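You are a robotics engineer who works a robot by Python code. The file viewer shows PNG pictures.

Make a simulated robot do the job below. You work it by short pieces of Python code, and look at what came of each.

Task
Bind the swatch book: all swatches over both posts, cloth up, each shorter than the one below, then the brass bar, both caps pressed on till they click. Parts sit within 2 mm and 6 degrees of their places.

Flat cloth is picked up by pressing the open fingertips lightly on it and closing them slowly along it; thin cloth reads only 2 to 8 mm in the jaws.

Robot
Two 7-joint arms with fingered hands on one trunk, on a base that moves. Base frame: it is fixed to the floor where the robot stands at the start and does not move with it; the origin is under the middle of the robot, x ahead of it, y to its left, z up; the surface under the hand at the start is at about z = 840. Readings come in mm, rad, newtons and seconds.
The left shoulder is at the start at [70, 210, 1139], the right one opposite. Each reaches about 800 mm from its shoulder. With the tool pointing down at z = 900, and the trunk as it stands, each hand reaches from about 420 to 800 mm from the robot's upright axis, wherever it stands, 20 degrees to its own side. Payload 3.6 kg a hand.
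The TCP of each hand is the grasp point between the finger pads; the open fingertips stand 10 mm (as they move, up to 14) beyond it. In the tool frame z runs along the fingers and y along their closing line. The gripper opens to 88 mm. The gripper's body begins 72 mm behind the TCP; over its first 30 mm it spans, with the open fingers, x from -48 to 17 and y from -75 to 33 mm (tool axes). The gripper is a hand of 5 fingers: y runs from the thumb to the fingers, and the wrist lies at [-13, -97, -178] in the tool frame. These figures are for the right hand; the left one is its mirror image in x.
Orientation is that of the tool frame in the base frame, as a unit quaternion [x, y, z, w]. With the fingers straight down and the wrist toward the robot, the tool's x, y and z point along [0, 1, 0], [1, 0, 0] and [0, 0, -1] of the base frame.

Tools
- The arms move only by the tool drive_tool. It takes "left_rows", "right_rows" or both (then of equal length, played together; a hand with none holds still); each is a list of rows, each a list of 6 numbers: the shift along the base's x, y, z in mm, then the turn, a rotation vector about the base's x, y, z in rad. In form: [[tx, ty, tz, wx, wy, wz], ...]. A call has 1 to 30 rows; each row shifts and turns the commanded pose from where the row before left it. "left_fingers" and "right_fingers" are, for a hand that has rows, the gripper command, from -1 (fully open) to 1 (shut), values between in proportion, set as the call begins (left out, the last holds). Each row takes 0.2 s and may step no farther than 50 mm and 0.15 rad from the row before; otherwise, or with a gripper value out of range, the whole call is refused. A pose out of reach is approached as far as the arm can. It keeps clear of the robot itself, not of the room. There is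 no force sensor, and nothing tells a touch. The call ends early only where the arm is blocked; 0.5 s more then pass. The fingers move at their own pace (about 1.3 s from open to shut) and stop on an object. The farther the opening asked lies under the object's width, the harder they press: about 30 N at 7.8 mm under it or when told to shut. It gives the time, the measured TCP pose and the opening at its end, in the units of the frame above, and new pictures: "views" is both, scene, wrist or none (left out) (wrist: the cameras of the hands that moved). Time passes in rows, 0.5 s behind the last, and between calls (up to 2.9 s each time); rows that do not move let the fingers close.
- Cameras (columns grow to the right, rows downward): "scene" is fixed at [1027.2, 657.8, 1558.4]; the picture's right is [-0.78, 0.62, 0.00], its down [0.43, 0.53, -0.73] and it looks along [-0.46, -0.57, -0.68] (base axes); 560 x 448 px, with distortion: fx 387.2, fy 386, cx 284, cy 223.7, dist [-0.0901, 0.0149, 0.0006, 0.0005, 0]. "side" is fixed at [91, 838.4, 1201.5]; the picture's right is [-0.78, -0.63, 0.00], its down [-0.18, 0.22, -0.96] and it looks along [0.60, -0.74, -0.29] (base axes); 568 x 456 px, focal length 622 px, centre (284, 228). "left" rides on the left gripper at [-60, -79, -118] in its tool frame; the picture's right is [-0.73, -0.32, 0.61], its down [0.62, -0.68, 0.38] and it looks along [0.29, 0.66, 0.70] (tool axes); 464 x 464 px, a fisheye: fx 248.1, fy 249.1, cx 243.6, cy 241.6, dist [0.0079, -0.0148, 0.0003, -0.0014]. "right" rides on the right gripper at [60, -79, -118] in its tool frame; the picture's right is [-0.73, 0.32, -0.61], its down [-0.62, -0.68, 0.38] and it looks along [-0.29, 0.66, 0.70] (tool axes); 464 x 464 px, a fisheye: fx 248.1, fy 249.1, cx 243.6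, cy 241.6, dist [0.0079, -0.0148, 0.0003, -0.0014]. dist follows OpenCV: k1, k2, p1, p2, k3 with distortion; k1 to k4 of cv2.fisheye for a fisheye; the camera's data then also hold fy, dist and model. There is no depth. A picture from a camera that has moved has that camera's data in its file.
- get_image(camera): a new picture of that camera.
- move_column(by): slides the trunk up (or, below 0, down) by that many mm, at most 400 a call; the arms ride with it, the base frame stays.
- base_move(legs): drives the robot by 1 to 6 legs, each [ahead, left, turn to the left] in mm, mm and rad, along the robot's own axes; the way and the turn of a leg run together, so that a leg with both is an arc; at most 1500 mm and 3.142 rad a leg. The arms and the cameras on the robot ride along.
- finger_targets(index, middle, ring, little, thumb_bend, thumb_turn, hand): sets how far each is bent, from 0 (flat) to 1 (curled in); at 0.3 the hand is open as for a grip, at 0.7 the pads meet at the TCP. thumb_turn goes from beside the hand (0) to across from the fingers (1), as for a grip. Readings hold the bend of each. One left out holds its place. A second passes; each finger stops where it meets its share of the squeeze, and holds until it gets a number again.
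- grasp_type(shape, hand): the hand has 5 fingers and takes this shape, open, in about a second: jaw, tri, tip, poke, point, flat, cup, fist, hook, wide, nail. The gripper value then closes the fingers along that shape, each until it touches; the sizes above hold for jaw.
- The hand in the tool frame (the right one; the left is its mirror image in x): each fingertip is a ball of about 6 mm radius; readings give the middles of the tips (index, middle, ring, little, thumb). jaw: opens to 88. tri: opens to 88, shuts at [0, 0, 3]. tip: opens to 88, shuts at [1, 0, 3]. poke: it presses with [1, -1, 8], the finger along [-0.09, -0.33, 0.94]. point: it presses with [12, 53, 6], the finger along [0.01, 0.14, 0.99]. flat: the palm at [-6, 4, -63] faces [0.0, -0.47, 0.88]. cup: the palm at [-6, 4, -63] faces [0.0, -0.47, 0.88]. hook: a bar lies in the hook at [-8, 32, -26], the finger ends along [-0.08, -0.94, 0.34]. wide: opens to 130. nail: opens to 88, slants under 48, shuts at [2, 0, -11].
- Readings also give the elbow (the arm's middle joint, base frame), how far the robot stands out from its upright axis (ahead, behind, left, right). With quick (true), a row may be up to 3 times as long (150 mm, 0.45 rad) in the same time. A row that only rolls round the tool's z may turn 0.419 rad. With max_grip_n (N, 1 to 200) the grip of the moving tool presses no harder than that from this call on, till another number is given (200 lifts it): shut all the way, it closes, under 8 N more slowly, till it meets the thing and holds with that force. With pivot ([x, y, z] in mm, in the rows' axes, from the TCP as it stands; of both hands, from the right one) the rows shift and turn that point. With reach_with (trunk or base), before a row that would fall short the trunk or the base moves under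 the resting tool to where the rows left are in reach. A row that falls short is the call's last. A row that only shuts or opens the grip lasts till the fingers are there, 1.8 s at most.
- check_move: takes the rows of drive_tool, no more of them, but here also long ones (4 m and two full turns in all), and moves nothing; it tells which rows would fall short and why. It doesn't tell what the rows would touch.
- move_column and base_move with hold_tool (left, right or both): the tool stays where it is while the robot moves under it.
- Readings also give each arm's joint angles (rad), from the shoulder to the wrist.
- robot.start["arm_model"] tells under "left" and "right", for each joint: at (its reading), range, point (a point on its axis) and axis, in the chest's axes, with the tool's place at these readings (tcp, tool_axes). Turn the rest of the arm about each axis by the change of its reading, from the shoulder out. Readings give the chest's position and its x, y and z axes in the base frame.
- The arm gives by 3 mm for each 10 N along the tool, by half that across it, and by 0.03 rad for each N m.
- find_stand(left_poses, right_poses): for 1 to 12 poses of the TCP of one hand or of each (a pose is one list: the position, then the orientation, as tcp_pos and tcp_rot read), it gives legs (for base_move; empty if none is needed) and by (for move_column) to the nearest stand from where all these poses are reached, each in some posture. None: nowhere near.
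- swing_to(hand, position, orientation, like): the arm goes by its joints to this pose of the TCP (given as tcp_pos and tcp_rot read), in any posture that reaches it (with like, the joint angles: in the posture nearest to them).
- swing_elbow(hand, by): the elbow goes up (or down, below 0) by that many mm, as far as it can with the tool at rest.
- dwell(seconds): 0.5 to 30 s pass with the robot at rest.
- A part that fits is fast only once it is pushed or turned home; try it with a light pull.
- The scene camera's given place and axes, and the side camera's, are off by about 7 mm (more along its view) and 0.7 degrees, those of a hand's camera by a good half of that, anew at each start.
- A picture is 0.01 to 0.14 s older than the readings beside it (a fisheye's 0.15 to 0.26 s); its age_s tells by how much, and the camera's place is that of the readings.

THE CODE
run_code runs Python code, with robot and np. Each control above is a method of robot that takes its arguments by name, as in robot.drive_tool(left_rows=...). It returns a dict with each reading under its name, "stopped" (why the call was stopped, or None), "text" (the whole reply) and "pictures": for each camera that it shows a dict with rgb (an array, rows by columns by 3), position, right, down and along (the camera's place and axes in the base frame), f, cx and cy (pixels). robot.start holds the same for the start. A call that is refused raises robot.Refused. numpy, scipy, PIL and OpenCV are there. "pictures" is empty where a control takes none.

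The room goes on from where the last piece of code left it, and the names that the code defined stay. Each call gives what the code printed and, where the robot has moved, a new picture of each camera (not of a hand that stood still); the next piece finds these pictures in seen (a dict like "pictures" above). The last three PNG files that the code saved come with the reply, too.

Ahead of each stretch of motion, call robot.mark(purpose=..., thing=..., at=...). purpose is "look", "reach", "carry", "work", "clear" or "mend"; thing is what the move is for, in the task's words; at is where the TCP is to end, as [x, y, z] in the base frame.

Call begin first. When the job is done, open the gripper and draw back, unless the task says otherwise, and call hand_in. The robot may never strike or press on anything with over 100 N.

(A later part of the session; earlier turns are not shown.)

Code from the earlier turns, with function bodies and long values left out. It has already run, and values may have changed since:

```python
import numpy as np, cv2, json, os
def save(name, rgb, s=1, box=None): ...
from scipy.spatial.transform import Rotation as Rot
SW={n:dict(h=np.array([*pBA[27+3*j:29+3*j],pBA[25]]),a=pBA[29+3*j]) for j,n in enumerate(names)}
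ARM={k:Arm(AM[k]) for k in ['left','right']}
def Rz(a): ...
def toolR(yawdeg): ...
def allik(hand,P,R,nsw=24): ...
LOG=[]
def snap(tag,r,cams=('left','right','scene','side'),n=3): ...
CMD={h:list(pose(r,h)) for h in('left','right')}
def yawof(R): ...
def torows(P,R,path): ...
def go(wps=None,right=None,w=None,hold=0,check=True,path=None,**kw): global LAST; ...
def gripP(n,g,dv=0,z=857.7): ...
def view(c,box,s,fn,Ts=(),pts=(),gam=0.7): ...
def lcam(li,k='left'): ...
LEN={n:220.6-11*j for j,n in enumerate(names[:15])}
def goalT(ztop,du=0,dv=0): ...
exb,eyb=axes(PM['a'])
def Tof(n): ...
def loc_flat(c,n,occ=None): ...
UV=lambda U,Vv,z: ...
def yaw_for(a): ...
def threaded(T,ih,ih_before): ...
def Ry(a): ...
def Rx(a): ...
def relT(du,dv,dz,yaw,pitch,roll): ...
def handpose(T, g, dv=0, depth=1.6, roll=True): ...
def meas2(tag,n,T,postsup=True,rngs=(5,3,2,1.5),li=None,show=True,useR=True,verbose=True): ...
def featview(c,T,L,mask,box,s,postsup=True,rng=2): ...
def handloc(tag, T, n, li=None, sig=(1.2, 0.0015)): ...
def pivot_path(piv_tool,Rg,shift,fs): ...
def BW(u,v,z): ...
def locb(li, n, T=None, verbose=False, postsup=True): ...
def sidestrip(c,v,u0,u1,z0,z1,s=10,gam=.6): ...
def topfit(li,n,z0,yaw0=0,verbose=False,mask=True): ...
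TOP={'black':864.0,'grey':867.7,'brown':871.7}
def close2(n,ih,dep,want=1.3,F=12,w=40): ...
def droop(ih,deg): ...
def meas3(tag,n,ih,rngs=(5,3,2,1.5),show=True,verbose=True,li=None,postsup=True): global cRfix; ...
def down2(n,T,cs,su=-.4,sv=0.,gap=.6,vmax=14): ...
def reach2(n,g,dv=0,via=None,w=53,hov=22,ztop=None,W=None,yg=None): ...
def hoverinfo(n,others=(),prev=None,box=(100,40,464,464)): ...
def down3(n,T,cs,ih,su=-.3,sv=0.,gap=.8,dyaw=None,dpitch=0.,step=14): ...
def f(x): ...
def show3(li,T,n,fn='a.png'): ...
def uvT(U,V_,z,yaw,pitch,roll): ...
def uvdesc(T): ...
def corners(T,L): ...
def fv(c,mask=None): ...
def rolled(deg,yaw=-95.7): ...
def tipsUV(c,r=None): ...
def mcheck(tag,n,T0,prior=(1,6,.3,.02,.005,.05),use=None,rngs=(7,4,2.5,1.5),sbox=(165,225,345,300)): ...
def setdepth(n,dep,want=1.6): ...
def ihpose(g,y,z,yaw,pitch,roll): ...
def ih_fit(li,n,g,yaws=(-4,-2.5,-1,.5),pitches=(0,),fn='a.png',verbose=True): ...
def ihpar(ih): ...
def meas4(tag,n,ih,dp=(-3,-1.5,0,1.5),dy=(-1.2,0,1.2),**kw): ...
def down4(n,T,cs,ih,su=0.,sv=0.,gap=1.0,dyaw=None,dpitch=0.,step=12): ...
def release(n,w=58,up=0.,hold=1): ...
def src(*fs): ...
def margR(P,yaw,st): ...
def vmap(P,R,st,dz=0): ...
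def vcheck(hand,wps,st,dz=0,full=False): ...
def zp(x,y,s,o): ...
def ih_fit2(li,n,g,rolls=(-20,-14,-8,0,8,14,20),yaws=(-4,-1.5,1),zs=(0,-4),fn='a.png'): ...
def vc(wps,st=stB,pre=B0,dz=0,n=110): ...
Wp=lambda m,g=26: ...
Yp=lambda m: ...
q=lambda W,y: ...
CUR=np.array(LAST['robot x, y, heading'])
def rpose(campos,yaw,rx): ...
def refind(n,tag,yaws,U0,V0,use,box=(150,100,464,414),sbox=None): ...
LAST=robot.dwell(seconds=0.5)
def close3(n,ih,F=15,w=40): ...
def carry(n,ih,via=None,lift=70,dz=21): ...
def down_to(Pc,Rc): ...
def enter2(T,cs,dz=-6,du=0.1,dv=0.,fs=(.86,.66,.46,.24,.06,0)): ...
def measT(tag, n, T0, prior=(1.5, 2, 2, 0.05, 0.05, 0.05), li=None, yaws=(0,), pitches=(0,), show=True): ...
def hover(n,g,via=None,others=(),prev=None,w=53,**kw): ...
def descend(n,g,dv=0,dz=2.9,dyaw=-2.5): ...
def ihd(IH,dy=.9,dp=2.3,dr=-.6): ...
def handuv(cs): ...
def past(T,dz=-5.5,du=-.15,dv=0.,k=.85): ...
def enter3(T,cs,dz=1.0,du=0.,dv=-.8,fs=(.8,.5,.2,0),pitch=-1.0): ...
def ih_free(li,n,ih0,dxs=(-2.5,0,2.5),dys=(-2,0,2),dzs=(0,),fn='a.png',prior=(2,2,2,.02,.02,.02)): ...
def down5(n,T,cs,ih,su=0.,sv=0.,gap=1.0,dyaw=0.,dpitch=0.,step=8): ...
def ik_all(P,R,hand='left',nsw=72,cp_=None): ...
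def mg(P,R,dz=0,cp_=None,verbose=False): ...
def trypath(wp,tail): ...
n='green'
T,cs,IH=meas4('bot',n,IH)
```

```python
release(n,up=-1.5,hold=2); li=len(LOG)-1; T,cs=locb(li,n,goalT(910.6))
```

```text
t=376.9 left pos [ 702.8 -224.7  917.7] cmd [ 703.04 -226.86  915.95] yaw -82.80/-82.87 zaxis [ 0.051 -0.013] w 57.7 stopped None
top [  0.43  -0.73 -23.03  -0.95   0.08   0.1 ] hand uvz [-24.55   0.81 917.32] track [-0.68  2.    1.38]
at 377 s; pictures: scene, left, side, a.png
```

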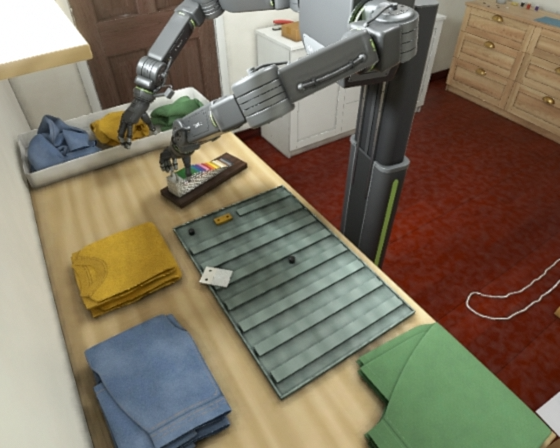

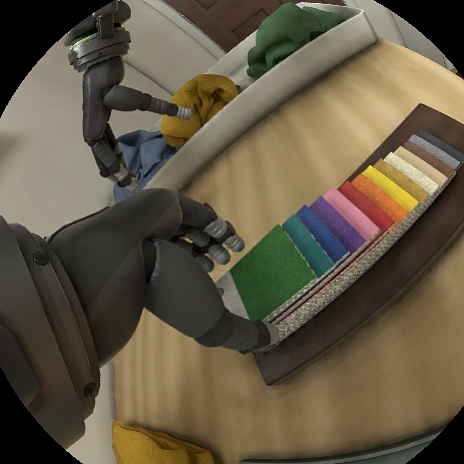

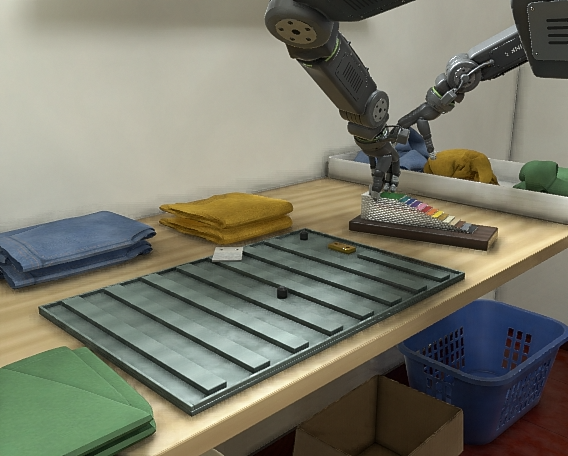

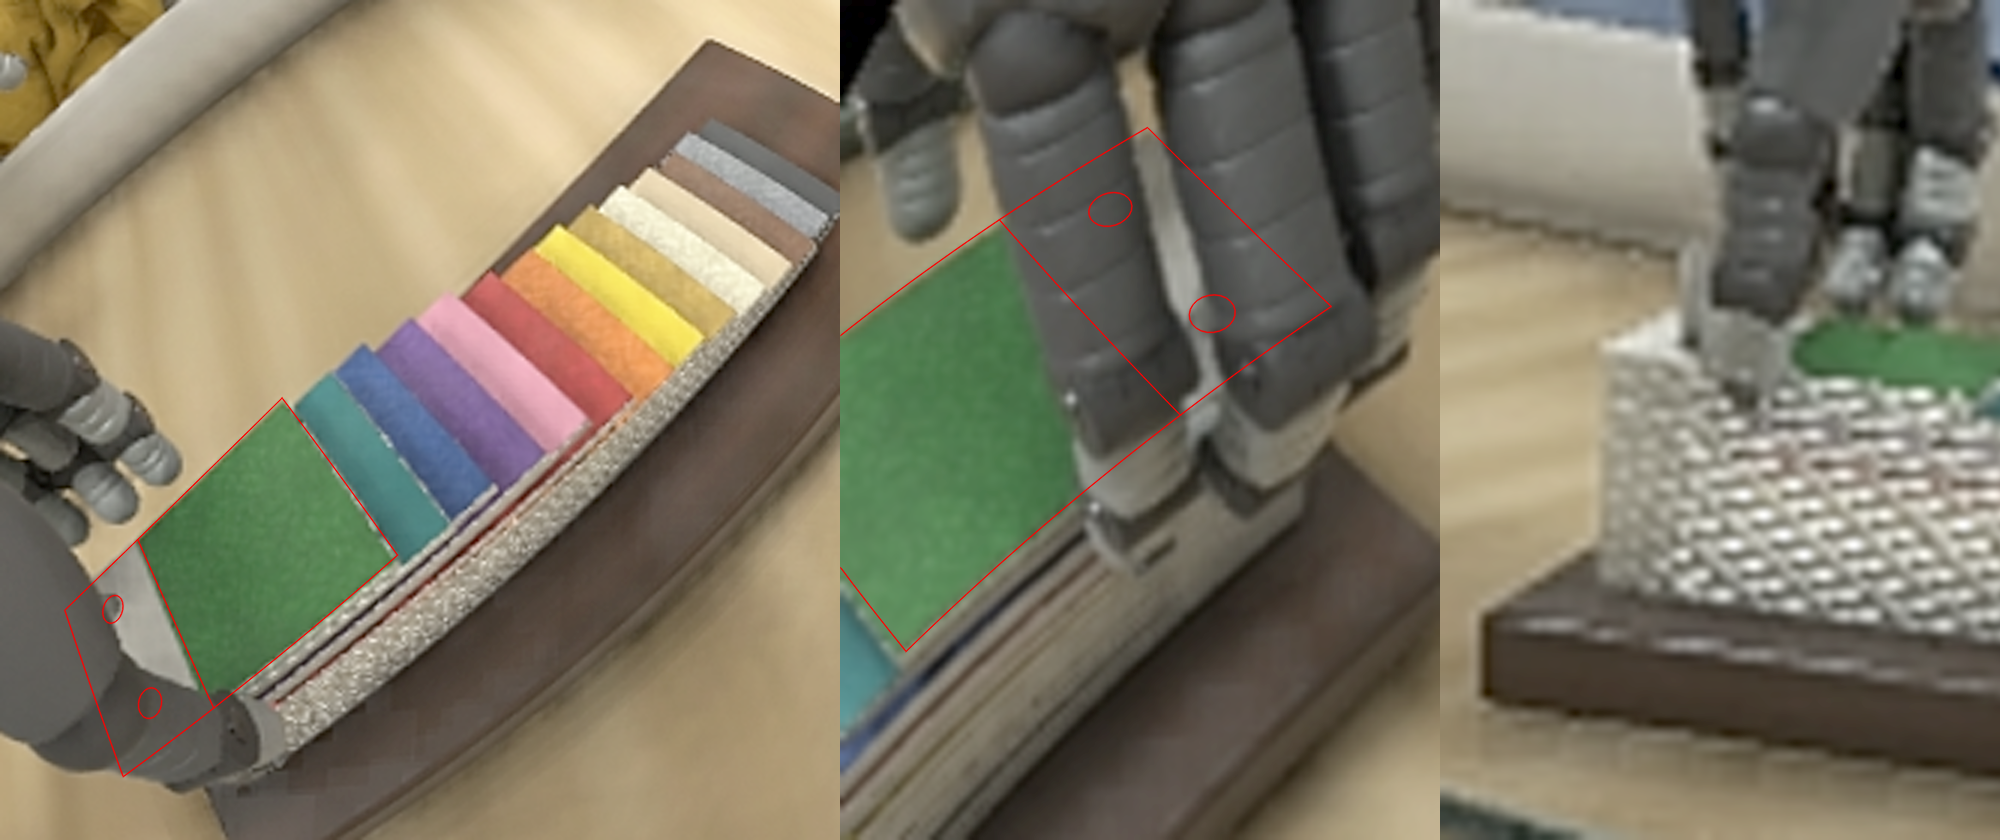

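```python
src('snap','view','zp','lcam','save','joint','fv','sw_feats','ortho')
print([(i,l[0]) for i,l in enumerate(LOG)][-45:])
import inspect
print([m for m in dir(lcam(len(LOG)-1)) if not m.startswith('_')])
```

```text
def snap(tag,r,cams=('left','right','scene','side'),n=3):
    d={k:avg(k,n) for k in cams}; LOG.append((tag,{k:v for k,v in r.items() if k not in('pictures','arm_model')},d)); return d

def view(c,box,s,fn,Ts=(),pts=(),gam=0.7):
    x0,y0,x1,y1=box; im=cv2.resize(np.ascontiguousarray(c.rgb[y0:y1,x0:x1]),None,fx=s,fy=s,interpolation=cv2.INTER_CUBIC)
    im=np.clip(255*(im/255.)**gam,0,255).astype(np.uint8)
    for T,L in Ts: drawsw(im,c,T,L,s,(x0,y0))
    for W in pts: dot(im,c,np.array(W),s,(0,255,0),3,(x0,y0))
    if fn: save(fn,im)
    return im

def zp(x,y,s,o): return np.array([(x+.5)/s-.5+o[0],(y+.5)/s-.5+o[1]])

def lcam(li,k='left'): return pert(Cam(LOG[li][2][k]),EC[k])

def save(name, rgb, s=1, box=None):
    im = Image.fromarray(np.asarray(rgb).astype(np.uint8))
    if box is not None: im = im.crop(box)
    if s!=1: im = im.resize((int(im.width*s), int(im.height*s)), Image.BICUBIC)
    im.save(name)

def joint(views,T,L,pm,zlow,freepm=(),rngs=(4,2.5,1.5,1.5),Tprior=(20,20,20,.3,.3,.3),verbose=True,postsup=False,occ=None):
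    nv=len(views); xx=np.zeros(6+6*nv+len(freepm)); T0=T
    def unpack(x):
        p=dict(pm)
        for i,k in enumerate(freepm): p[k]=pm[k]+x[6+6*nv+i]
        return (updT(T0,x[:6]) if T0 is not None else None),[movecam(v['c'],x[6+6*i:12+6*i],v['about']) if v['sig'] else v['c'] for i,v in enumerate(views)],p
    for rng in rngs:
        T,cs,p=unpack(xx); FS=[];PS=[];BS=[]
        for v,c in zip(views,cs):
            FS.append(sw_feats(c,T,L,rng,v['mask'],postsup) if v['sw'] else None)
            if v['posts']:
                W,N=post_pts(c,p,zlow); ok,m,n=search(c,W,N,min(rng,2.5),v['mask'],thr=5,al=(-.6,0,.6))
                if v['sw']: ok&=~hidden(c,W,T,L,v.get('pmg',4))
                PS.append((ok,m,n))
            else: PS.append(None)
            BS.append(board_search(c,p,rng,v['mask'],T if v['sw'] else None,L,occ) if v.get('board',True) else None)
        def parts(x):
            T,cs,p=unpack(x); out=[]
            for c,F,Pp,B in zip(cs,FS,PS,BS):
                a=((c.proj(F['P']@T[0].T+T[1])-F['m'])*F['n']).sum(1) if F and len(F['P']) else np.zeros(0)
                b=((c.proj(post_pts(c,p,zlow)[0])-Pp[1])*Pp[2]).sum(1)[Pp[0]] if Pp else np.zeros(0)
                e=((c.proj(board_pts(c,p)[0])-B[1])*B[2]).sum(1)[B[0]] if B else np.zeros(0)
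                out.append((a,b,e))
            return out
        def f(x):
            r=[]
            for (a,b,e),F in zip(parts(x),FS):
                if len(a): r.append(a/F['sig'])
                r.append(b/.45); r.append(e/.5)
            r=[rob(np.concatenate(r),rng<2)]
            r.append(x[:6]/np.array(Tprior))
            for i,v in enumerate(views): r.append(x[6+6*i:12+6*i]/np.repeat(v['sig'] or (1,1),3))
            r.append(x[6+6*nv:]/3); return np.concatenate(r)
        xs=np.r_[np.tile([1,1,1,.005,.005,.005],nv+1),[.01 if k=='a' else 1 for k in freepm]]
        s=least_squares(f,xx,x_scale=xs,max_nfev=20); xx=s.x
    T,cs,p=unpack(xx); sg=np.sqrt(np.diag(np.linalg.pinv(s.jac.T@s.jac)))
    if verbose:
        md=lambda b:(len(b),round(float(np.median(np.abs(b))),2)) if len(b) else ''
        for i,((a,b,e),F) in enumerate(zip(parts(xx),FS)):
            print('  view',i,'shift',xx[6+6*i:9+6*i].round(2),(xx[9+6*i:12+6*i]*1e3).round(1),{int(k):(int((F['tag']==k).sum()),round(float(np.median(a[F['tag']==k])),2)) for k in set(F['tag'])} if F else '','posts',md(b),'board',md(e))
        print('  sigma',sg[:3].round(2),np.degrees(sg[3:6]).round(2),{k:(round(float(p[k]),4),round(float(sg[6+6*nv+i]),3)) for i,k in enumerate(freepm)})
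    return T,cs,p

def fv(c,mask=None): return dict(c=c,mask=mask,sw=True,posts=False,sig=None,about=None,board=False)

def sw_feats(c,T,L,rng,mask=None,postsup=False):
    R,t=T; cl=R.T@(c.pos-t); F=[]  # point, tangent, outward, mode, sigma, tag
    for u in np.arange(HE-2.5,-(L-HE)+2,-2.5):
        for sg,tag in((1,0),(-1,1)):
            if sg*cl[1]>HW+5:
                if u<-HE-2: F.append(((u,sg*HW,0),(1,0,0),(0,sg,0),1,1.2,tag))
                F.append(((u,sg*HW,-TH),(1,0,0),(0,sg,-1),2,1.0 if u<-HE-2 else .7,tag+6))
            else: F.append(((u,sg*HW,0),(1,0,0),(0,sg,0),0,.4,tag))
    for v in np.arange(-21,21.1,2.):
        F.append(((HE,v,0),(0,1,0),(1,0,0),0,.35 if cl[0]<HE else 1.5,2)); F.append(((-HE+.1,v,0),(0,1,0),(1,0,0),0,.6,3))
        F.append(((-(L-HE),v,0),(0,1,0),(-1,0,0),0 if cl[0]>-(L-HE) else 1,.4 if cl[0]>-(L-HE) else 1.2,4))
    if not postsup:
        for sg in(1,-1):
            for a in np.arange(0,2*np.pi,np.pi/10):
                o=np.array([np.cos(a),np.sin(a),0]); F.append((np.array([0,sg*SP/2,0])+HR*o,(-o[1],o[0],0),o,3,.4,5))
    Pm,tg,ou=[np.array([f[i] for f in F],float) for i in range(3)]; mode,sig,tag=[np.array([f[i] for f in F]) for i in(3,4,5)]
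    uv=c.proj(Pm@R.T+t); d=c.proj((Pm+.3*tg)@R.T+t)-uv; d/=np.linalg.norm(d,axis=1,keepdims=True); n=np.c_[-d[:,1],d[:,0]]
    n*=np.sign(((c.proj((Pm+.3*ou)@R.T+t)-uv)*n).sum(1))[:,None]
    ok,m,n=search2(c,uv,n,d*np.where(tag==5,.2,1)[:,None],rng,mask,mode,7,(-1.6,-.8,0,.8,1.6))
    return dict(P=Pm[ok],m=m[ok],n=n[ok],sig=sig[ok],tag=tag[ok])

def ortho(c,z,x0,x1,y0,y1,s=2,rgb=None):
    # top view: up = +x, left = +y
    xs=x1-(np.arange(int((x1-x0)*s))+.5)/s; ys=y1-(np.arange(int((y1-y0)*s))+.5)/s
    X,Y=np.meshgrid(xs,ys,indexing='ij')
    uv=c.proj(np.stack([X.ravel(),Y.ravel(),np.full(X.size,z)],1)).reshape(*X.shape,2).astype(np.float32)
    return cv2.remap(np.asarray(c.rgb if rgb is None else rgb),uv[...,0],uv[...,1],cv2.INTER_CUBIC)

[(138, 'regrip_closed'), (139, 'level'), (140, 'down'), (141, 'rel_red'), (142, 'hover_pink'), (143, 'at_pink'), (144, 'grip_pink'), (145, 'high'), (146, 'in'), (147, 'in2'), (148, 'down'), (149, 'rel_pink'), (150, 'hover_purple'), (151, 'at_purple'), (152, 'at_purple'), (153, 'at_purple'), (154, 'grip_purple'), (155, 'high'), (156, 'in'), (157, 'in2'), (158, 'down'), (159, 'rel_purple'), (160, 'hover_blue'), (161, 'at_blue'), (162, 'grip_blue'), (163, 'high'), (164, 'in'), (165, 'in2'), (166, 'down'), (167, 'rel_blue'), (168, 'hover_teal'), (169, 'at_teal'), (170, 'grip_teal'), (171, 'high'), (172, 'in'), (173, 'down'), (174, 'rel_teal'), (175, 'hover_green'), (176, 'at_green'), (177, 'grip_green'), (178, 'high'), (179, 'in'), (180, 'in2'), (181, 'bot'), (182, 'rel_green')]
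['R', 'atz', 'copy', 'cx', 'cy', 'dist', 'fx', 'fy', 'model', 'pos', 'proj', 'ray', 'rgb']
at 377 s; pictures: none, as the robot has not moved
```

```python
c0=UV(785,205,856.6); cands=[]
for i,l in enumerate(LOG):
    if i<100 or 'left' not in l[2]: continue
    c=lcam(i); uv=c.proj(c0[None])[0]; d=np.linalg.norm(c.pos-c0); dirz=(c.pos-c0)[2]/d
    fw=(c.ray(np.array([[c.cx,c.cy]]))[0] if True else 0)
    if 0<uv[0]<464 and 0<uv[1]<464 and (c0-c.pos)@fw>0: cands.append((round(d),i,l[0],uv.round(0),round(dirz,2)))
cands.sort(key=lambda x:x[0])
for x in cands[:25]: print(x)
ims=[]
for _,i,t,uv,_ in cands[:8]:
    x0,y0=int(np.clip(uv[0]-60,0,344)),int(np.clip(uv[1]-60,0,344))
    im=view(lcam(i),(x0,y0,x0+120,y0+120),4,None,[(Tof('white'),LEN['white'])]); cv2.putText(im,f'{i} {t}',(5,20),0,.7,(255,255,0),2); ims.append(im)
save('a.png',np.concatenate([np.concatenate(ims[:4],1),np.concatenate(ims[4:8],1)],0))
```

```text
(211, 100, 'grip_yellow', array([202., 229.]), np.float64(0.57))
(268, 161, 'at_blue', array([178., 204.]), np.float64(0.45))
(268, 162, 'grip_blue', array([178., 204.]), np.float64(0.45))
(280, 160, 'hover_blue', array([190., 211.]), np.float64(0.51))
(310, 143, 'at_pink', array([114., 440.]), np.float64(0.39))
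(310, 144, 'grip_pink', array([114., 440.]), np.float64(0.39))
(320, 142, 'hover_pink', array([126., 431.]), np.float64(0.44))
(344, 126, 'at_red', array([100., 327.]), np.float64(0.35))
(344, 127, 'grip_red', array([100., 327.]), np.float64(0.35))
(344, 128, 'reopen', array([101., 326.]), np.float64(0.35))
(344, 129, 'reopen2', array([101., 326.]), np.float64(0.35))
(344, 130, 'reopen3', array([101., 326.]), np.float64(0.35))
(344, 131, 'grip_red', array([101., 326.]), np.float64(0.35))
(355, 125, 'hover_red', array([117., 329.]), np.float64(0.4))
(364, 113, 'at_orange', array([342.,  28.]), np.float64(0.33))
(364, 114, 'at_orange', array([342.,  27.]), np.float64(0.33))
(364, 115, 'grip_orange', array([342.,  27.]), np.float64(0.33))
(364, 116, 'reopen', array([342.,  28.]), np.float64(0.33))
(364, 117, 'grip_orange', array([342.,  28.]), np.float64(0.33))
(375, 112, 'hover_orange', array([349.,  40.]), np.float64(0.38))
(478, 118, 'lift_orange', array([146., 365.]), np.float64(0.52))
(500, 111, 'stA', array([137., 330.]), np.float64(0.48))
at 377 s; pictures: a.png
```

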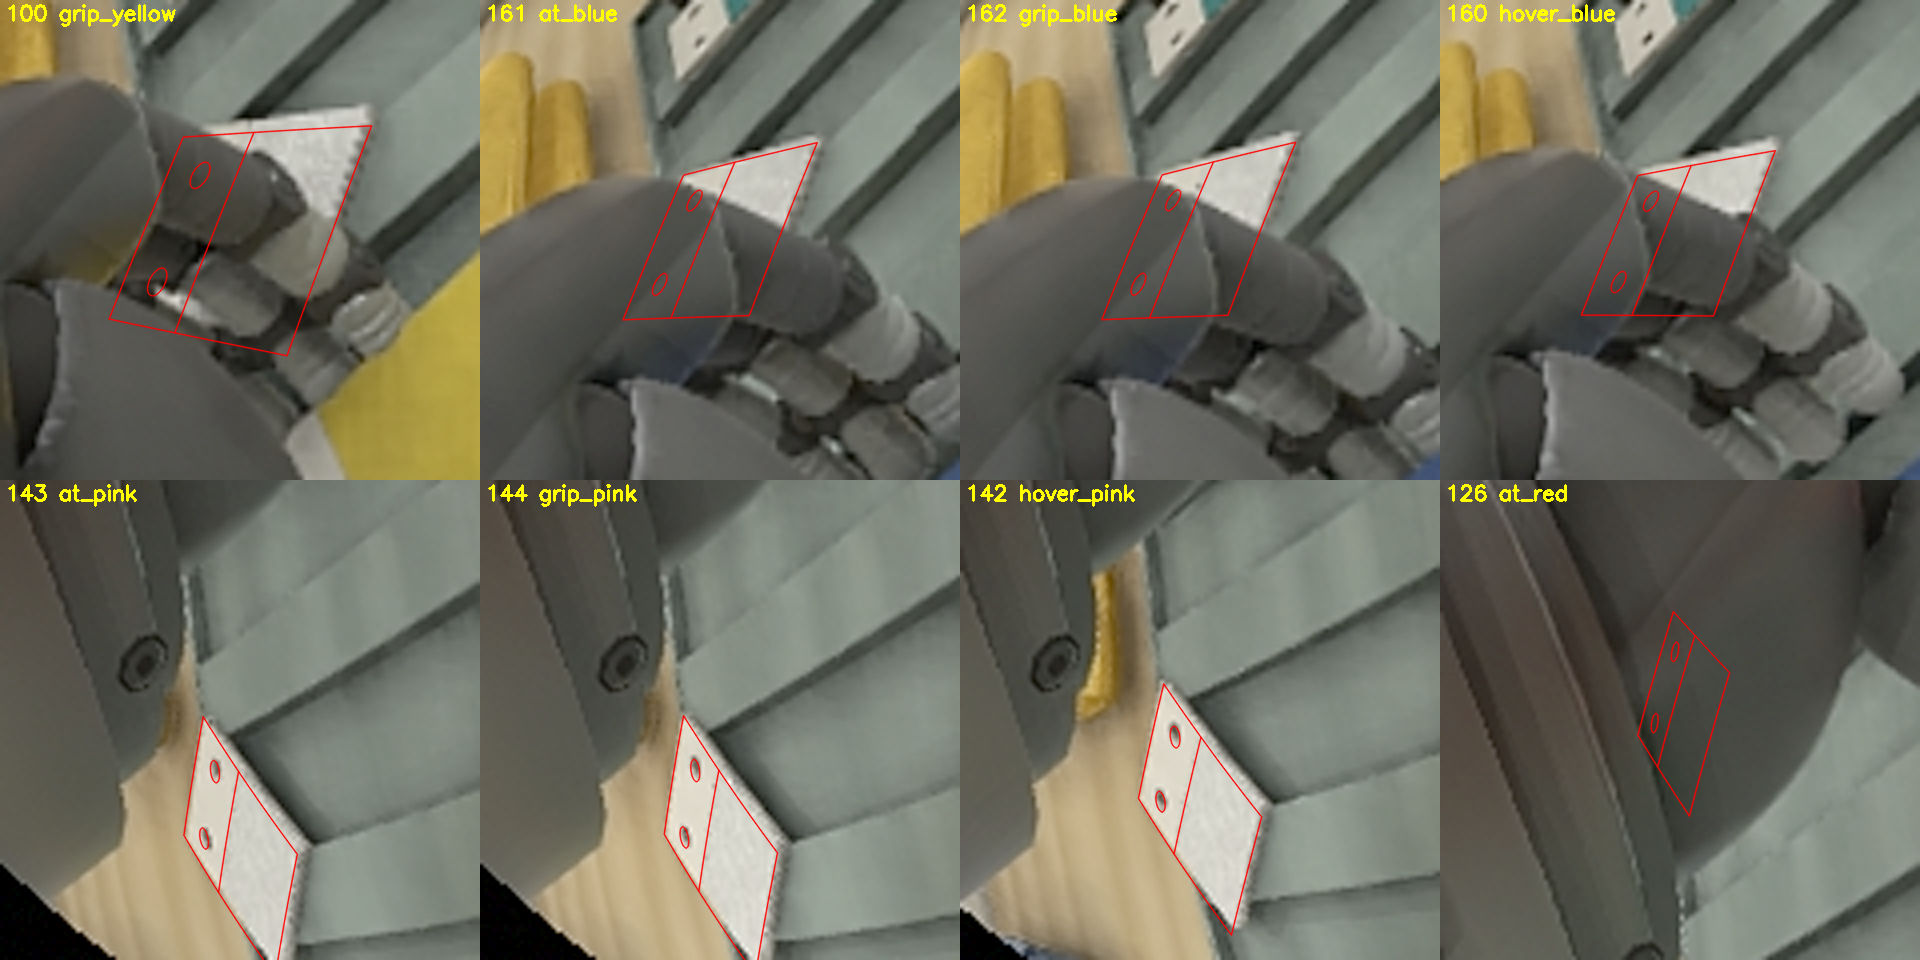

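```python
cp=np.array(LAST['chest position']); ca=np.array(LAST['chest axes']); print(cp, LAST['stands out'], LAST['right_joint angles'], LAST['robot x, y, heading'])
print(ARM['left'].tab[0][[0,-1]])
n='white'; yw=yaw_for(SW[n]['a']); print(yw)
def mg2(P,R,dz=0,dxy=(0,0),hand='left'):
    s=ik_all(np.array(P,float),R,hand=hand,nsw=90,cp_=cp+[dxy[0],dxy[1],dz])
    if hand=='left': s=[x for x in s if x[0][1]<1.57 and x[0][2]<-.3 and x[0][0]>0 and abs(x[0][4])<2.6]
    if not s: return None
    b=max(s,key=lambda x:x[1]); return (float(round(b[1],2)),len(s),round(b[3]),b[0].round(2).tolist())
for g in (26,42):
  W=gripP(n,g,0,859.); print(g,W)
  for dz,dxy in ((0,(0,0)),(-30,(0,0)),(-60,(0,0)),(0,(30,0)),(0,(50,0))):
    for y in (yw-3,yw+3,yw+8): print('  ',dz,dxy,round(y),mg2(W,toolR(y),dz,dxy))
```

```text
[ 221.3  -23.7 1319.5] [674.0, 267.0, 326.0, 482.0] [1.492, 0.771, -2.033, 1.431, -1.834, 0.424, -2.737] [216.9, -21.7, -0.285]
[240.545 600.883]
-142.7
26 [799.609 124.522 859.   ]
   0 (0, 0) -146 None
   0 (0, 0) -140 None
   0 (0, 0) -135 None
   -30 (0, 0) -146 None
   -30 (0, 0) -140 (0.01, 2, 594, [1.32, 0.42, -2.56, 0.49, -0.13, 1.41, 0.63])
   -30 (0, 0) -135 (0.07, 12, 590, [1.33, 0.49, -2.44, 0.57, -0.22, 1.34, 0.72])
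   -60 (0, 0) -146 None
   -60 (0, 0) -140 (0.06, 9, 582, [1.43, 0.52, -2.45, 0.7, -0.29, 1.36, 0.72])
   -60 (0, 0) -135 (0.11, 14, 578, [1.43, 0.57, -2.4, 0.75, -0.32, 1.3, 0.8])
   0 (30, 0) -146 (0.11, 15, 586, [1.29, 0.48, -2.44, 0.65, -0.32, 1.31, 0.6])
   0 (30, 0) -140 (0.16, 21, 581, [1.3, 0.53, -2.39, 0.71, -0.33, 1.25, 0.69])
   0 (30, 0) -135 (0.21, 24, 577, [1.3, 0.57, -2.33, 0.76, -0.36, 1.2, 0.76])
   0 (50, 0) -146 (0.19, 22, 568, [1.31, 0.59, -2.29, 0.86, -0.51, 1.22, 0.7])
   0 (50, 0) -140 (0.25, 25, 564, [1.32, 0.62, -2.31, 0.9, -0.46, 1.16, 0.76])
   0 (50, 0) -135 (0.29, 27, 560, [1.31, 0.66, -2.24, 0.94, -0.5, 1.12, 0.84])
42 [789.914 137.25  859.   ]
   0 (0, 0) -146 None
   0 (0, 0) -140 None
   0 (0, 0) -135 (0.06, 12, 596, [1.24, 0.45, -2.5, 0.46, -0.13, 1.36, 0.65])
   -30 (0, 0) -146 (0.01, 2, 590, [1.34, 0.46, -2.52, 0.57, -0.24, 1.41, 0.57])
   -30 (0, 0) -140 (0.07, 10, 586, [1.36, 0.51, -2.47, 0.64, -0.26, 1.34, 0.66])
   -30 (0, 0) -135 (0.13, 18, 582, [1.36, 0.56, -2.41, 0.7, -0.28, 1.29, 0.73])
   -60 (0, 0) -146 (0.04, 6, 578, [1.45, 0.54, -2.47, 0.75, -0.34, 1.37, 0.64])
   -60 (0, 0) -140 (0.09, 13, 574, [1.45, 0.59, -2.41, 0.8, -0.36, 1.32, 0.73])
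   -60 (0, 0) -135 (0.14, 15, 570, [1.45, 0.64, -2.35, 0.84, -0.39, 1.27, 0.82])
   0 (30, 0) -146 (0.15, 17, 577, [1.32, 0.55, -2.4, 0.76, -0.38, 1.26, 0.62])
   0 (30, 0) -140 (0.2, 22, 573, [1.31, 0.6, -2.34, 0.8, -0.4, 1.21, 0.71])
   0 (30, 0) -135 (0.24, 25, 570, [1.3, 0.64, -2.28, 0.84, -0.44, 1.17, 0.78])
   0 (50, 0) -146 (0.23, 22, 560, [1.34, 0.64, -2.32, 0.94, -0.51, 1.18, 0.7])
   0 (50, 0) -140 (0.27, 24, 556, [1.32, 0.69, -2.25, 0.97, -0.54, 1.14, 0.79])
   0 (50, 0) -135 (0.31, 28, 552, [1.29, 0.73, -2.18, 1.0, -0.58, 1.11, 0.87])
at 377 s; pictures: none, as the robot has not moved
```

```python
def ikst(hand,P,R,dz=0,ahead=0,left=0,turn=0,nsw=72):
    b=np.r_[CUR[:2],0]; M=Rz(np.radians(turn)); sh=Rz(CUR[2])@np.array([ahead,left,0.])
    cp_=b+M@(cp-b)+sh+[0,0,dz]; ca_=ca@M.T
    return allik(hand,ca_@(np.array(P,float)-cp_),ca_@R,nsw)
qR=np.array(LAST['right_joint angles'])
for kw in (dict(),dict(dz=-60),dict(ahead=40),dict(turn=-8),dict(turn=-12),dict(turn=-6,dz=-20)):
    s=ikst('right',*CMD['right'],**kw); s.sort(key=lambda x:np.abs(x[0][:4]-qR[:4]).sum()+.2*np.abs(x[0][4:]-qR[4:]).sum())
    print(kw,'right',[(x[0].round(2).tolist(),round(float(x[1]),2)) for x in s[:2]])
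    W=gripP('white',42,0,859.)
    s=[x for x in ikst('left',W,toolR(-145.5),**kw) if x[0][1]<1.57 and x[0][2]<-.3 and x[0][0]>0]
    if s: b=max(s,key=lambda x:x[1]); print('    white',b[0].round(2),round(b[1],2),round(b[3]))
print(robot.find_stand(left_poses=[[*W,*Rot.from_matrix(toolR(-145.5)).as_quat()],[*(W+[0,0,40]),*Rot.from_matrix(toolR(-145.5)).as_quat()],[690,-228,950,*Rot.from_matrix(toolR(-82)).as_quat()]]))
li=len(LOG)-1; snap('idle',LAST); li=len(LOG)-1
a=view(lcam(li,'side'),(270,250,568,456),3,None); b=view(lcam(li,'right'),(0,0,464,464),618/464,None)
save('a.png',np.concatenate([a,b[:618]],1)); save('b.png',view(lcam(li,'scene'),(280,140,480,360),4,None))
```

```text
{} right [([1.45, 0.78, -1.98, 1.42, -1.83, 0.45, -2.78], 0.22), ([1.52, 0.76, -2.09, 1.42, -1.79, 0.39, -2.75], 0.26)]
{'dz': -60} right [([1.64, 0.82, -2.06, 1.52, -1.73, 0.51, -2.78], 0.22), ([1.56, 0.84, -1.93, 1.52, -1.78, 0.57, -2.8], 0.2)]
    white [ 1.46  0.53 -2.51  0.75 -0.3   1.37  0.63] 0.05 578
{'ahead': 40} right [([1.5, 0.87, -2.05, 1.62, -2.07, 0.45, -2.52], 0.48), ([1.41, 0.9, -1.92, 1.62, -2.07, 0.51, -2.59], 0.41)]
    white [ 1.33  0.6  -2.37  0.83 -0.43  1.23  0.63] 0.18 571
{'turn': -8} right [([1.48, 0.53, -2.04, 1.25, -1.62, 0.42, -2.94], 0.06), ([1.43, 0.55, -1.94, 1.25, -1.68, 0.47, -2.95], 0.05)]
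    white [ 1.27  0.68 -2.38  0.68 -0.35  1.31  0.57] 0.1 584
{'turn': -12} right [([1.46, 0.42, -2.01, 1.15, 1.62, -0.44, 0.09], 0.55), ([1.5, 0.39, -2.1, 1.15, 1.7, -0.39, 0.08], 0.46)]
    white [ 1.29  0.8  -2.41  0.78 -0.33  1.26  0.56] 0.16 575
{'turn': -6, 'dz': -20} right [([1.49, 0.62, -1.97, 1.34, -1.7, 0.49, -2.89], 0.11), ([1.55, 0.6, -2.07, 1.34, -1.64, 0.43, -2.88], 0.12)]
    white [ 1.35  0.66 -2.44  0.74 -0.33  1.31  0.59] 0.1 579
{'stopped': None, 'text': 'legs: [[75.0, 75.0, 0.0]]\nby: -100.0', 'legs': [[75.0, 75.0, 0.0]], 'by': -100.0, 'pictures': {}}
at 377 s; pictures: scene, side, a.png, b.png
```

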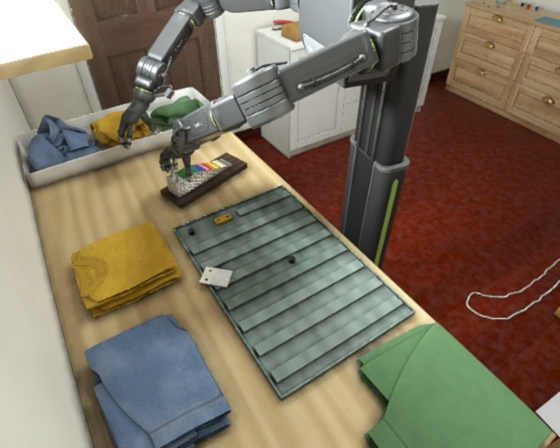

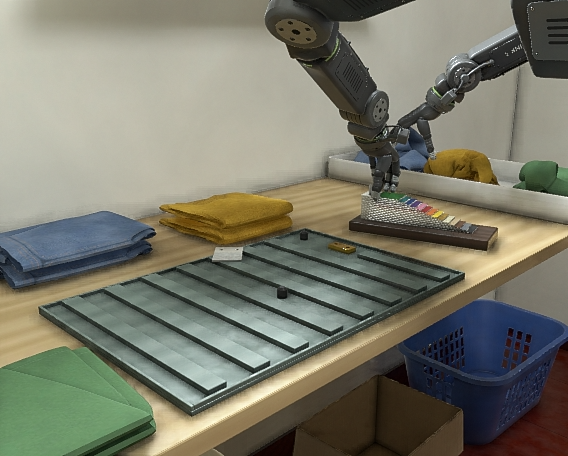

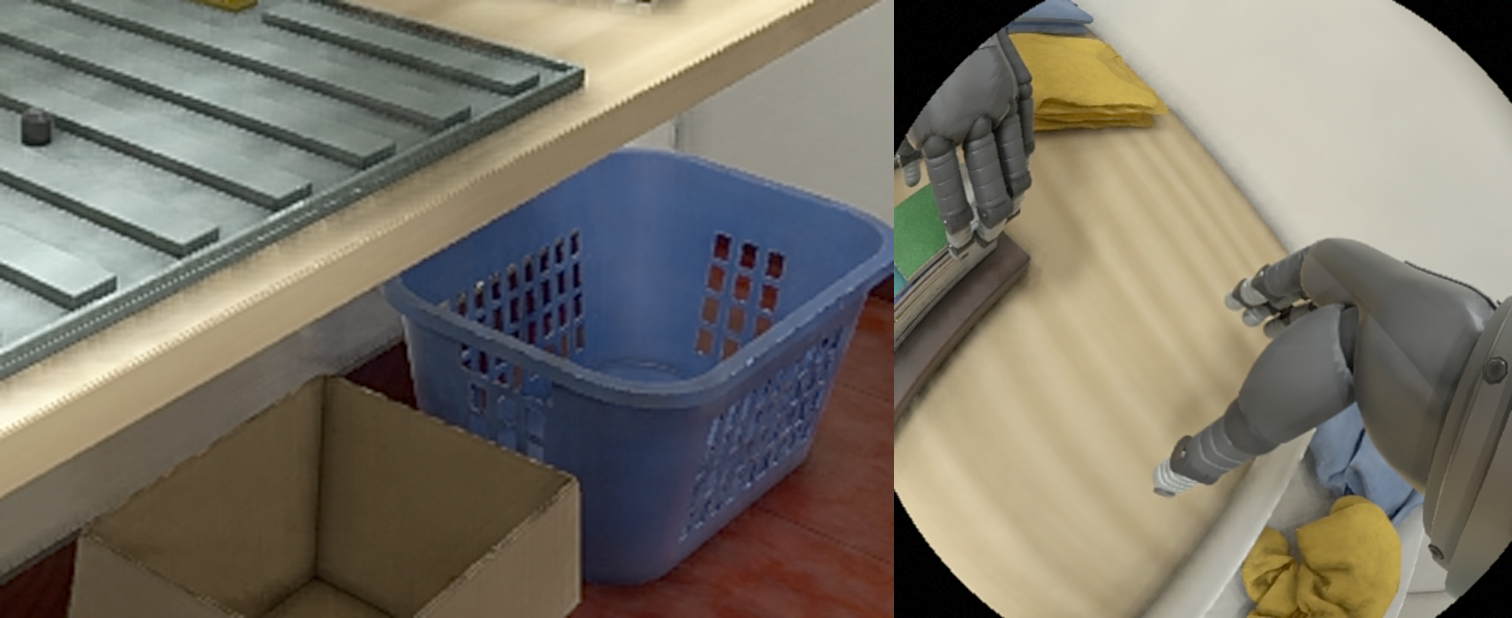

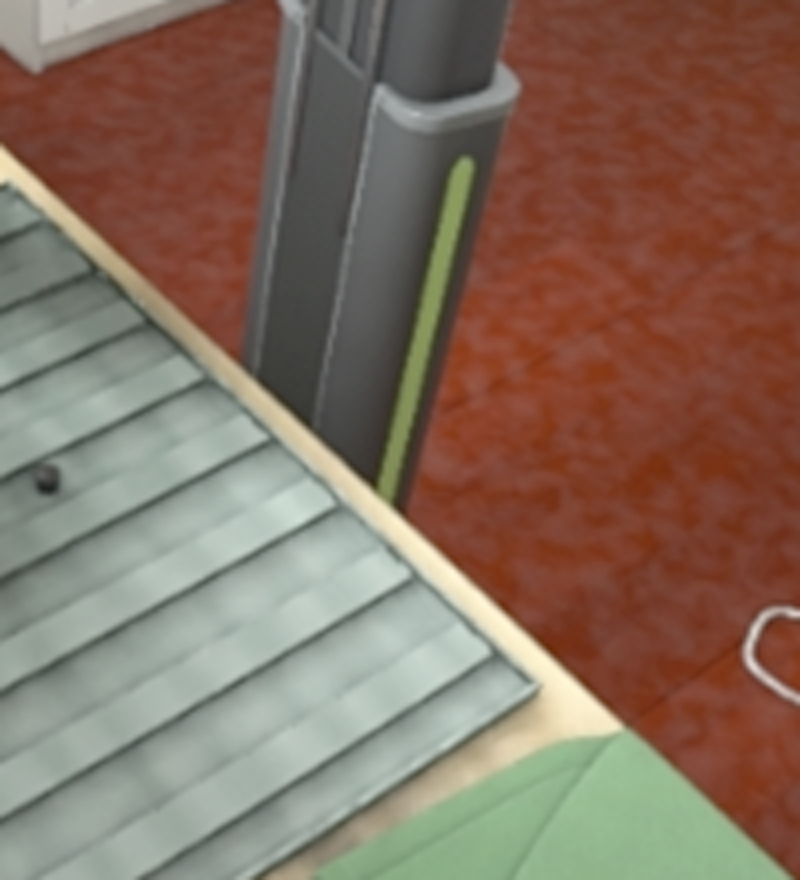

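```python
cS=lcam(li,'side'); o=(270,250)
p=lambda x,y,z:cS.atz(zp(x,y,3,o)[None],z)[0]
B0=p(315,580,4); print('far bottom',B0.round(0))
zs=np.arange(150,450,2); e=[np.linalg.norm((p(325,377,z)-B0)[:2]) for z in zs]; H=zs[np.argmin(e)]; print(H,min(e))
for q_ in ((325,377),(578,480),(85,530)): print(q_,p(*q_,H).round(0))
print('basket',p(650,582,0).round(0),p(805,465,0).round(0))
print(robot.start['stands out'], robot.start['robot x, y, heading'])
for i,l in enumerate(LOG[:12]): print(i,l[0],l[1].get('stands out'),l[1].get('robot x, y, heading'))
a=view(lcam(0,'scene'),(280,0,560,300),3,None) if 'scene' in LOG[0][2] else None
save('a.png',np.asarray(robot.start['pictures']['scene']['rgb']),2)
```

```text
far bottom [ 925. -633.    4.]
242 1.6898604132024322
(325, 377) [ 925. -631.  242.]
(578, 480) [ 652. -619.  242.]
(85, 530) [ 951. -275.  242.]
basket [ 657. -856.    0.] [  604. -1181.     0.]
[593.0, 267.0, 532.0, 528.0] [-1.0, -2.0, 0.005]
0 start [593.0, 267.0, 532.0, 528.0] [-1.0, -2.0, 0.005]
1 col [593.0, 267.0, 532.0, 528.0] [-1.0, -2.0, 0.005]
2 base [592.0, 267.0, 532.0, 528.0] [185.0, -56.9, -0.263]
3 hover_black [707.0, 267.0, 571.0, 444.0] [185.0, -56.9, -0.263]
4 at_black [707.0, 267.0, 556.0, 444.0] [185.0, -56.9, -0.263]
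5 grip_black [707.0, 267.0, 556.0, 444.0] [185.0, -56.9, -0.263]
6 pre_black [707.0, 267.0, 352.0, 447.0] [185.0, -56.9, -0.263]
7 hover [707.0, 267.0, 357.0, 447.0] [185.0, -56.9, -0.263]
8 hover [707.0, 267.0, 357.0, 447.0] [185.0, -56.9, -0.263]
9 enter [707.0, 267.0, 358.0, 447.0] [185.0, -56.9, -0.263]
10 enter2 [707.0, 267.0, 357.0, 447.0] [185.0, -56.9, -0.263]
11 hover2 [707.0, 267.0, 346.0, 447.0] [185.0, -56.9, -0.263]
at 377 s; pictures: a.png
```

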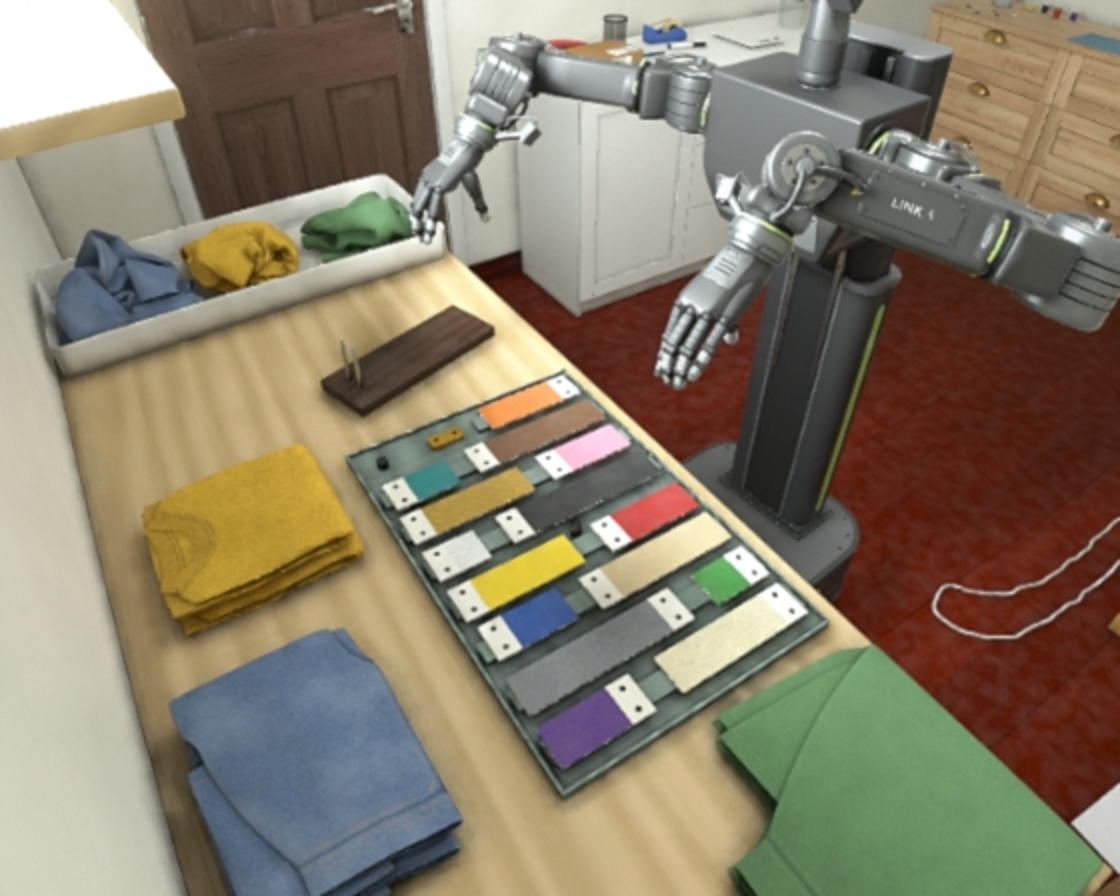

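```python
n='white'; TOP['green']=910.5
W=gripP(n,42,0,859.); yg=-145.5; sh=Rz(CUR[2])@np.array([40.,0,0]); P0c,R0c=CMD['left']
Wh=W-sh+[0,0,26]
wp=[(np.r_[(P0c-8*exb)[:2],975],yawof(R0c)),(Wh+[-5,-25,40],yg+4),(Wh+[0,0,12],yg)]
path,t=trypath(wp,[(Wh+[0,0,4],toolR(yg)),(Wh,toolR(yg))]); print(len(path),t,Wh)
print(robot.check_move(left_rows=torows(*CMD['left'],path))['text'])
```

```text
13 every row is in reach [751.527 148.496 885.   ]
every row is in reach
left fingertips at the last pose, as now bent (base frame): [[719.0, 134.0, 883.0], [728.0, 123.0, 883.0], [735.0, 111.0, 886.0], [741.0, 101.0, 897.0], [780.0, 170.0, 883.0]]
at 377 s; pictures: scene, side
```

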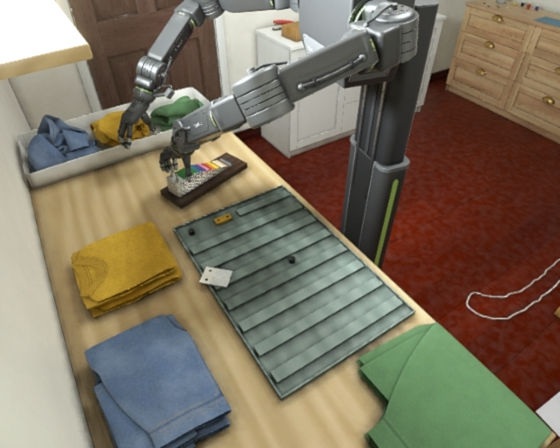

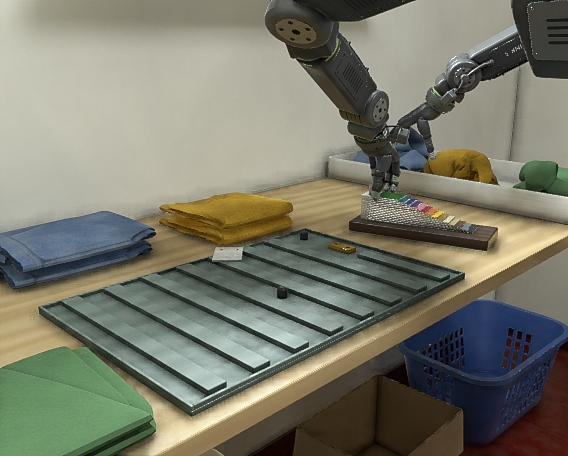

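```python
wp=[(np.r_[(P0c-8*exb)[:2],982],yawof(R0c)),(Wh+[-5,-25,45],yg+4),(Wh+[0,0,12],yg)]
path,t=trypath(wp,[(Wh+[0,0,4],toolR(yg)),(Wh,toolR(yg))]); print(t); print(np.array([np.r_[p,yawof(R)] for p,R in path[:4]]).round(0))
assert t.startswith('every')
robot.mark(purpose='reach',thing='white swatch',at=[float(v) for v in W])
go(path=path,w=53); print(LAST['left_joint angles'])
r=robot.base_move(legs=[[40.,0,0]],hold_tool='right'); print(r['text']); LAST=r
```

```text
every row is in reach
[[ 701. -227.  935.  -83.]
 [ 697. -217.  975.  -85.]
 [ 704. -169.  973.  -93.]
 [ 711. -122.  966. -101.]]
t=380.8 left pos [750.3 148.4 886.6] cmd [751.53 148.5  885.  ] yaw -145.54/-145.50 zaxis [-0.008  0.002] w 53.2 stopped None
[1.218, 0.77, -1.881, 0.981, 2.255, -1.342, -2.281]
t: 382.5
left_tcp_pos: [788.2, 137.6, 886.3]
left_tcp_rot: [0.885, -0.466, -0.003, 0.0]
left_gripper_width: 53.2
left_shape: jaw
left_bend: [0.46, 0.46, 0.46, 0.46, 0.45, 1.0]
left_fingertips: [[-4.8, 32.2, 2.7], [9.2, 31.9, 3.4], [23.4, 32.9, 0.0], [34.7, 35.5, -11.5], [0.1, -33.6, 2.9]]
left_joint angles: [1.218, 0.77, -1.88, 0.983, 2.255, -1.342, -2.281]
left_elbow: [649.0, 274.9, 1228.6]
right_tcp_pos: [738.3, -396.0, 964.6]
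right_tcp_rot: [0.634, 0.773, 0.001, 0.0]
right_gripper_width: 87.6
right_shape: jaw
right_bend: [0.3, 0.3, 0.3, 0.3, 0.3, 0.97]
right_fingertips: [[4.8, 48.6, 2.2], [-8.6, 50.4, 3.8], [-23.4, 50.1, 0.4], [-36.0, 48.1, -15.9], [0.1, -50.2, 0.9]]
right_joint angles: [1.482, 0.881, -2.014, 1.632, -2.082, 0.473, -2.522]
right_elbow: [407.3, -524.7, 1287.7]
trunk travel left (down, up): [-855.0, 85.0]
robot x, y, heading: [256.6, -29.9, -0.281]
stands out: [633.0, 267.0, 473.0, 505.0]
chest position: [259.7, -32.7, 1318.7]
chest axes: [[0.9604, -0.2786, -0.0021], [0.2786, 0.9604, -0.0002], [0.0021, -0.0004, 1.0]]
at 382 s; pictures: scene, left, side
```

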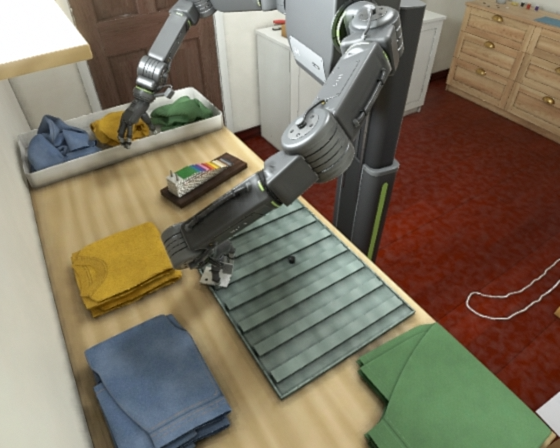

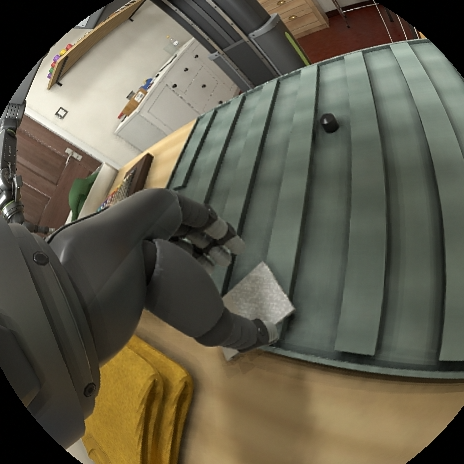

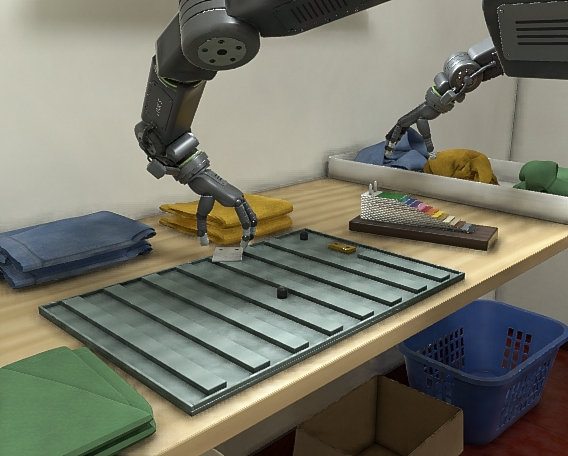

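```python
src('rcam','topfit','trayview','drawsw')
CUR=np.array([255.6,-31.5,-0.283]); CMD['left'][0]=CMD['left'][0]+np.array([38.2,-11,0])
cp=np.array(LAST['chest position']); ca=np.array(LAST['chest axes'])
snap('hover_white',LAST); li=len(LOG)-1; c=lcam(li)
T,e=loc_flat(c,'white'); print(uvdesc(T),e)
def raillines(im,c,s,o,col=(0,255,255)):
    for k in range(1,6):
        for V_ in (8.5+65*k,34+65*k):
            P=np.array([UV(u,V_,853.3) for u in np.arange(640,803,4)]); q_=(c.proj(P)-o+.5)*s-.5
            for x in q_: cv2.circle(im,(int(round(x[0])),int(round(x[1]))),1,col,-1)
im=view(c,(170,200,400,400),5,None,[(T,LEN['white'])]); raillines(im,c,5,np.array([170,200])); save('a.png',im)
view(c,(190,230,320,380),8,'b.png')
```

```text
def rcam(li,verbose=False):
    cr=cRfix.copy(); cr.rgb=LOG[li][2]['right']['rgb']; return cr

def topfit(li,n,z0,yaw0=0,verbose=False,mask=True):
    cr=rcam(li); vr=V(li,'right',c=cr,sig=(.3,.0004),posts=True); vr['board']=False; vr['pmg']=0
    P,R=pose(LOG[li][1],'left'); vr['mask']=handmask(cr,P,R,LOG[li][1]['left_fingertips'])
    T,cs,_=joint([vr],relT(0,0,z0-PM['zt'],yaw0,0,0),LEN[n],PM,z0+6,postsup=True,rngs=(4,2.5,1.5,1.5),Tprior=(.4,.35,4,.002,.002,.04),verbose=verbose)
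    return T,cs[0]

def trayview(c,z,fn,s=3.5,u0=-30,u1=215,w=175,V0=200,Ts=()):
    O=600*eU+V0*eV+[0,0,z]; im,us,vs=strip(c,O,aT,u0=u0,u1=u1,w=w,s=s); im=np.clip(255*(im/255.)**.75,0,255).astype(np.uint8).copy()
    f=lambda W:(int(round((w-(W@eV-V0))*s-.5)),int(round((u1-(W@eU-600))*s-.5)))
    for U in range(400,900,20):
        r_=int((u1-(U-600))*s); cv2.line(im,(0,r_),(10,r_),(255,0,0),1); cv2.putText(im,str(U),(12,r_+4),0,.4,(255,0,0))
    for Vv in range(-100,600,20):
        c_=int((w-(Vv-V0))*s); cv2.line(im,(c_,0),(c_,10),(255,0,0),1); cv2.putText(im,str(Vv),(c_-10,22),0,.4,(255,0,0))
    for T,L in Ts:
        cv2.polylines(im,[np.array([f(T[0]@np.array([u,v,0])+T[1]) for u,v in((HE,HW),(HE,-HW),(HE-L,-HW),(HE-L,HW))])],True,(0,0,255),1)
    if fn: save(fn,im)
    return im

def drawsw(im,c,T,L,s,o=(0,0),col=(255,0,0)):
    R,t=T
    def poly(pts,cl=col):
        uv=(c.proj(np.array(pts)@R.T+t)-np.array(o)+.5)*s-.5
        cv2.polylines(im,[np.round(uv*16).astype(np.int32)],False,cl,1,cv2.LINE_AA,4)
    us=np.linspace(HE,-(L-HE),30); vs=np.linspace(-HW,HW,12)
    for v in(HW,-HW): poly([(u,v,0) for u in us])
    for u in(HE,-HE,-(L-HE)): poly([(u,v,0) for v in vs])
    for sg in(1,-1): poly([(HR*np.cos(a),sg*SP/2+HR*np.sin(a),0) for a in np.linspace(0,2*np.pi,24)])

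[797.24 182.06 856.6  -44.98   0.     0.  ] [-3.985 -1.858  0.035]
at 382 s; pictures: a.png, b.png
```

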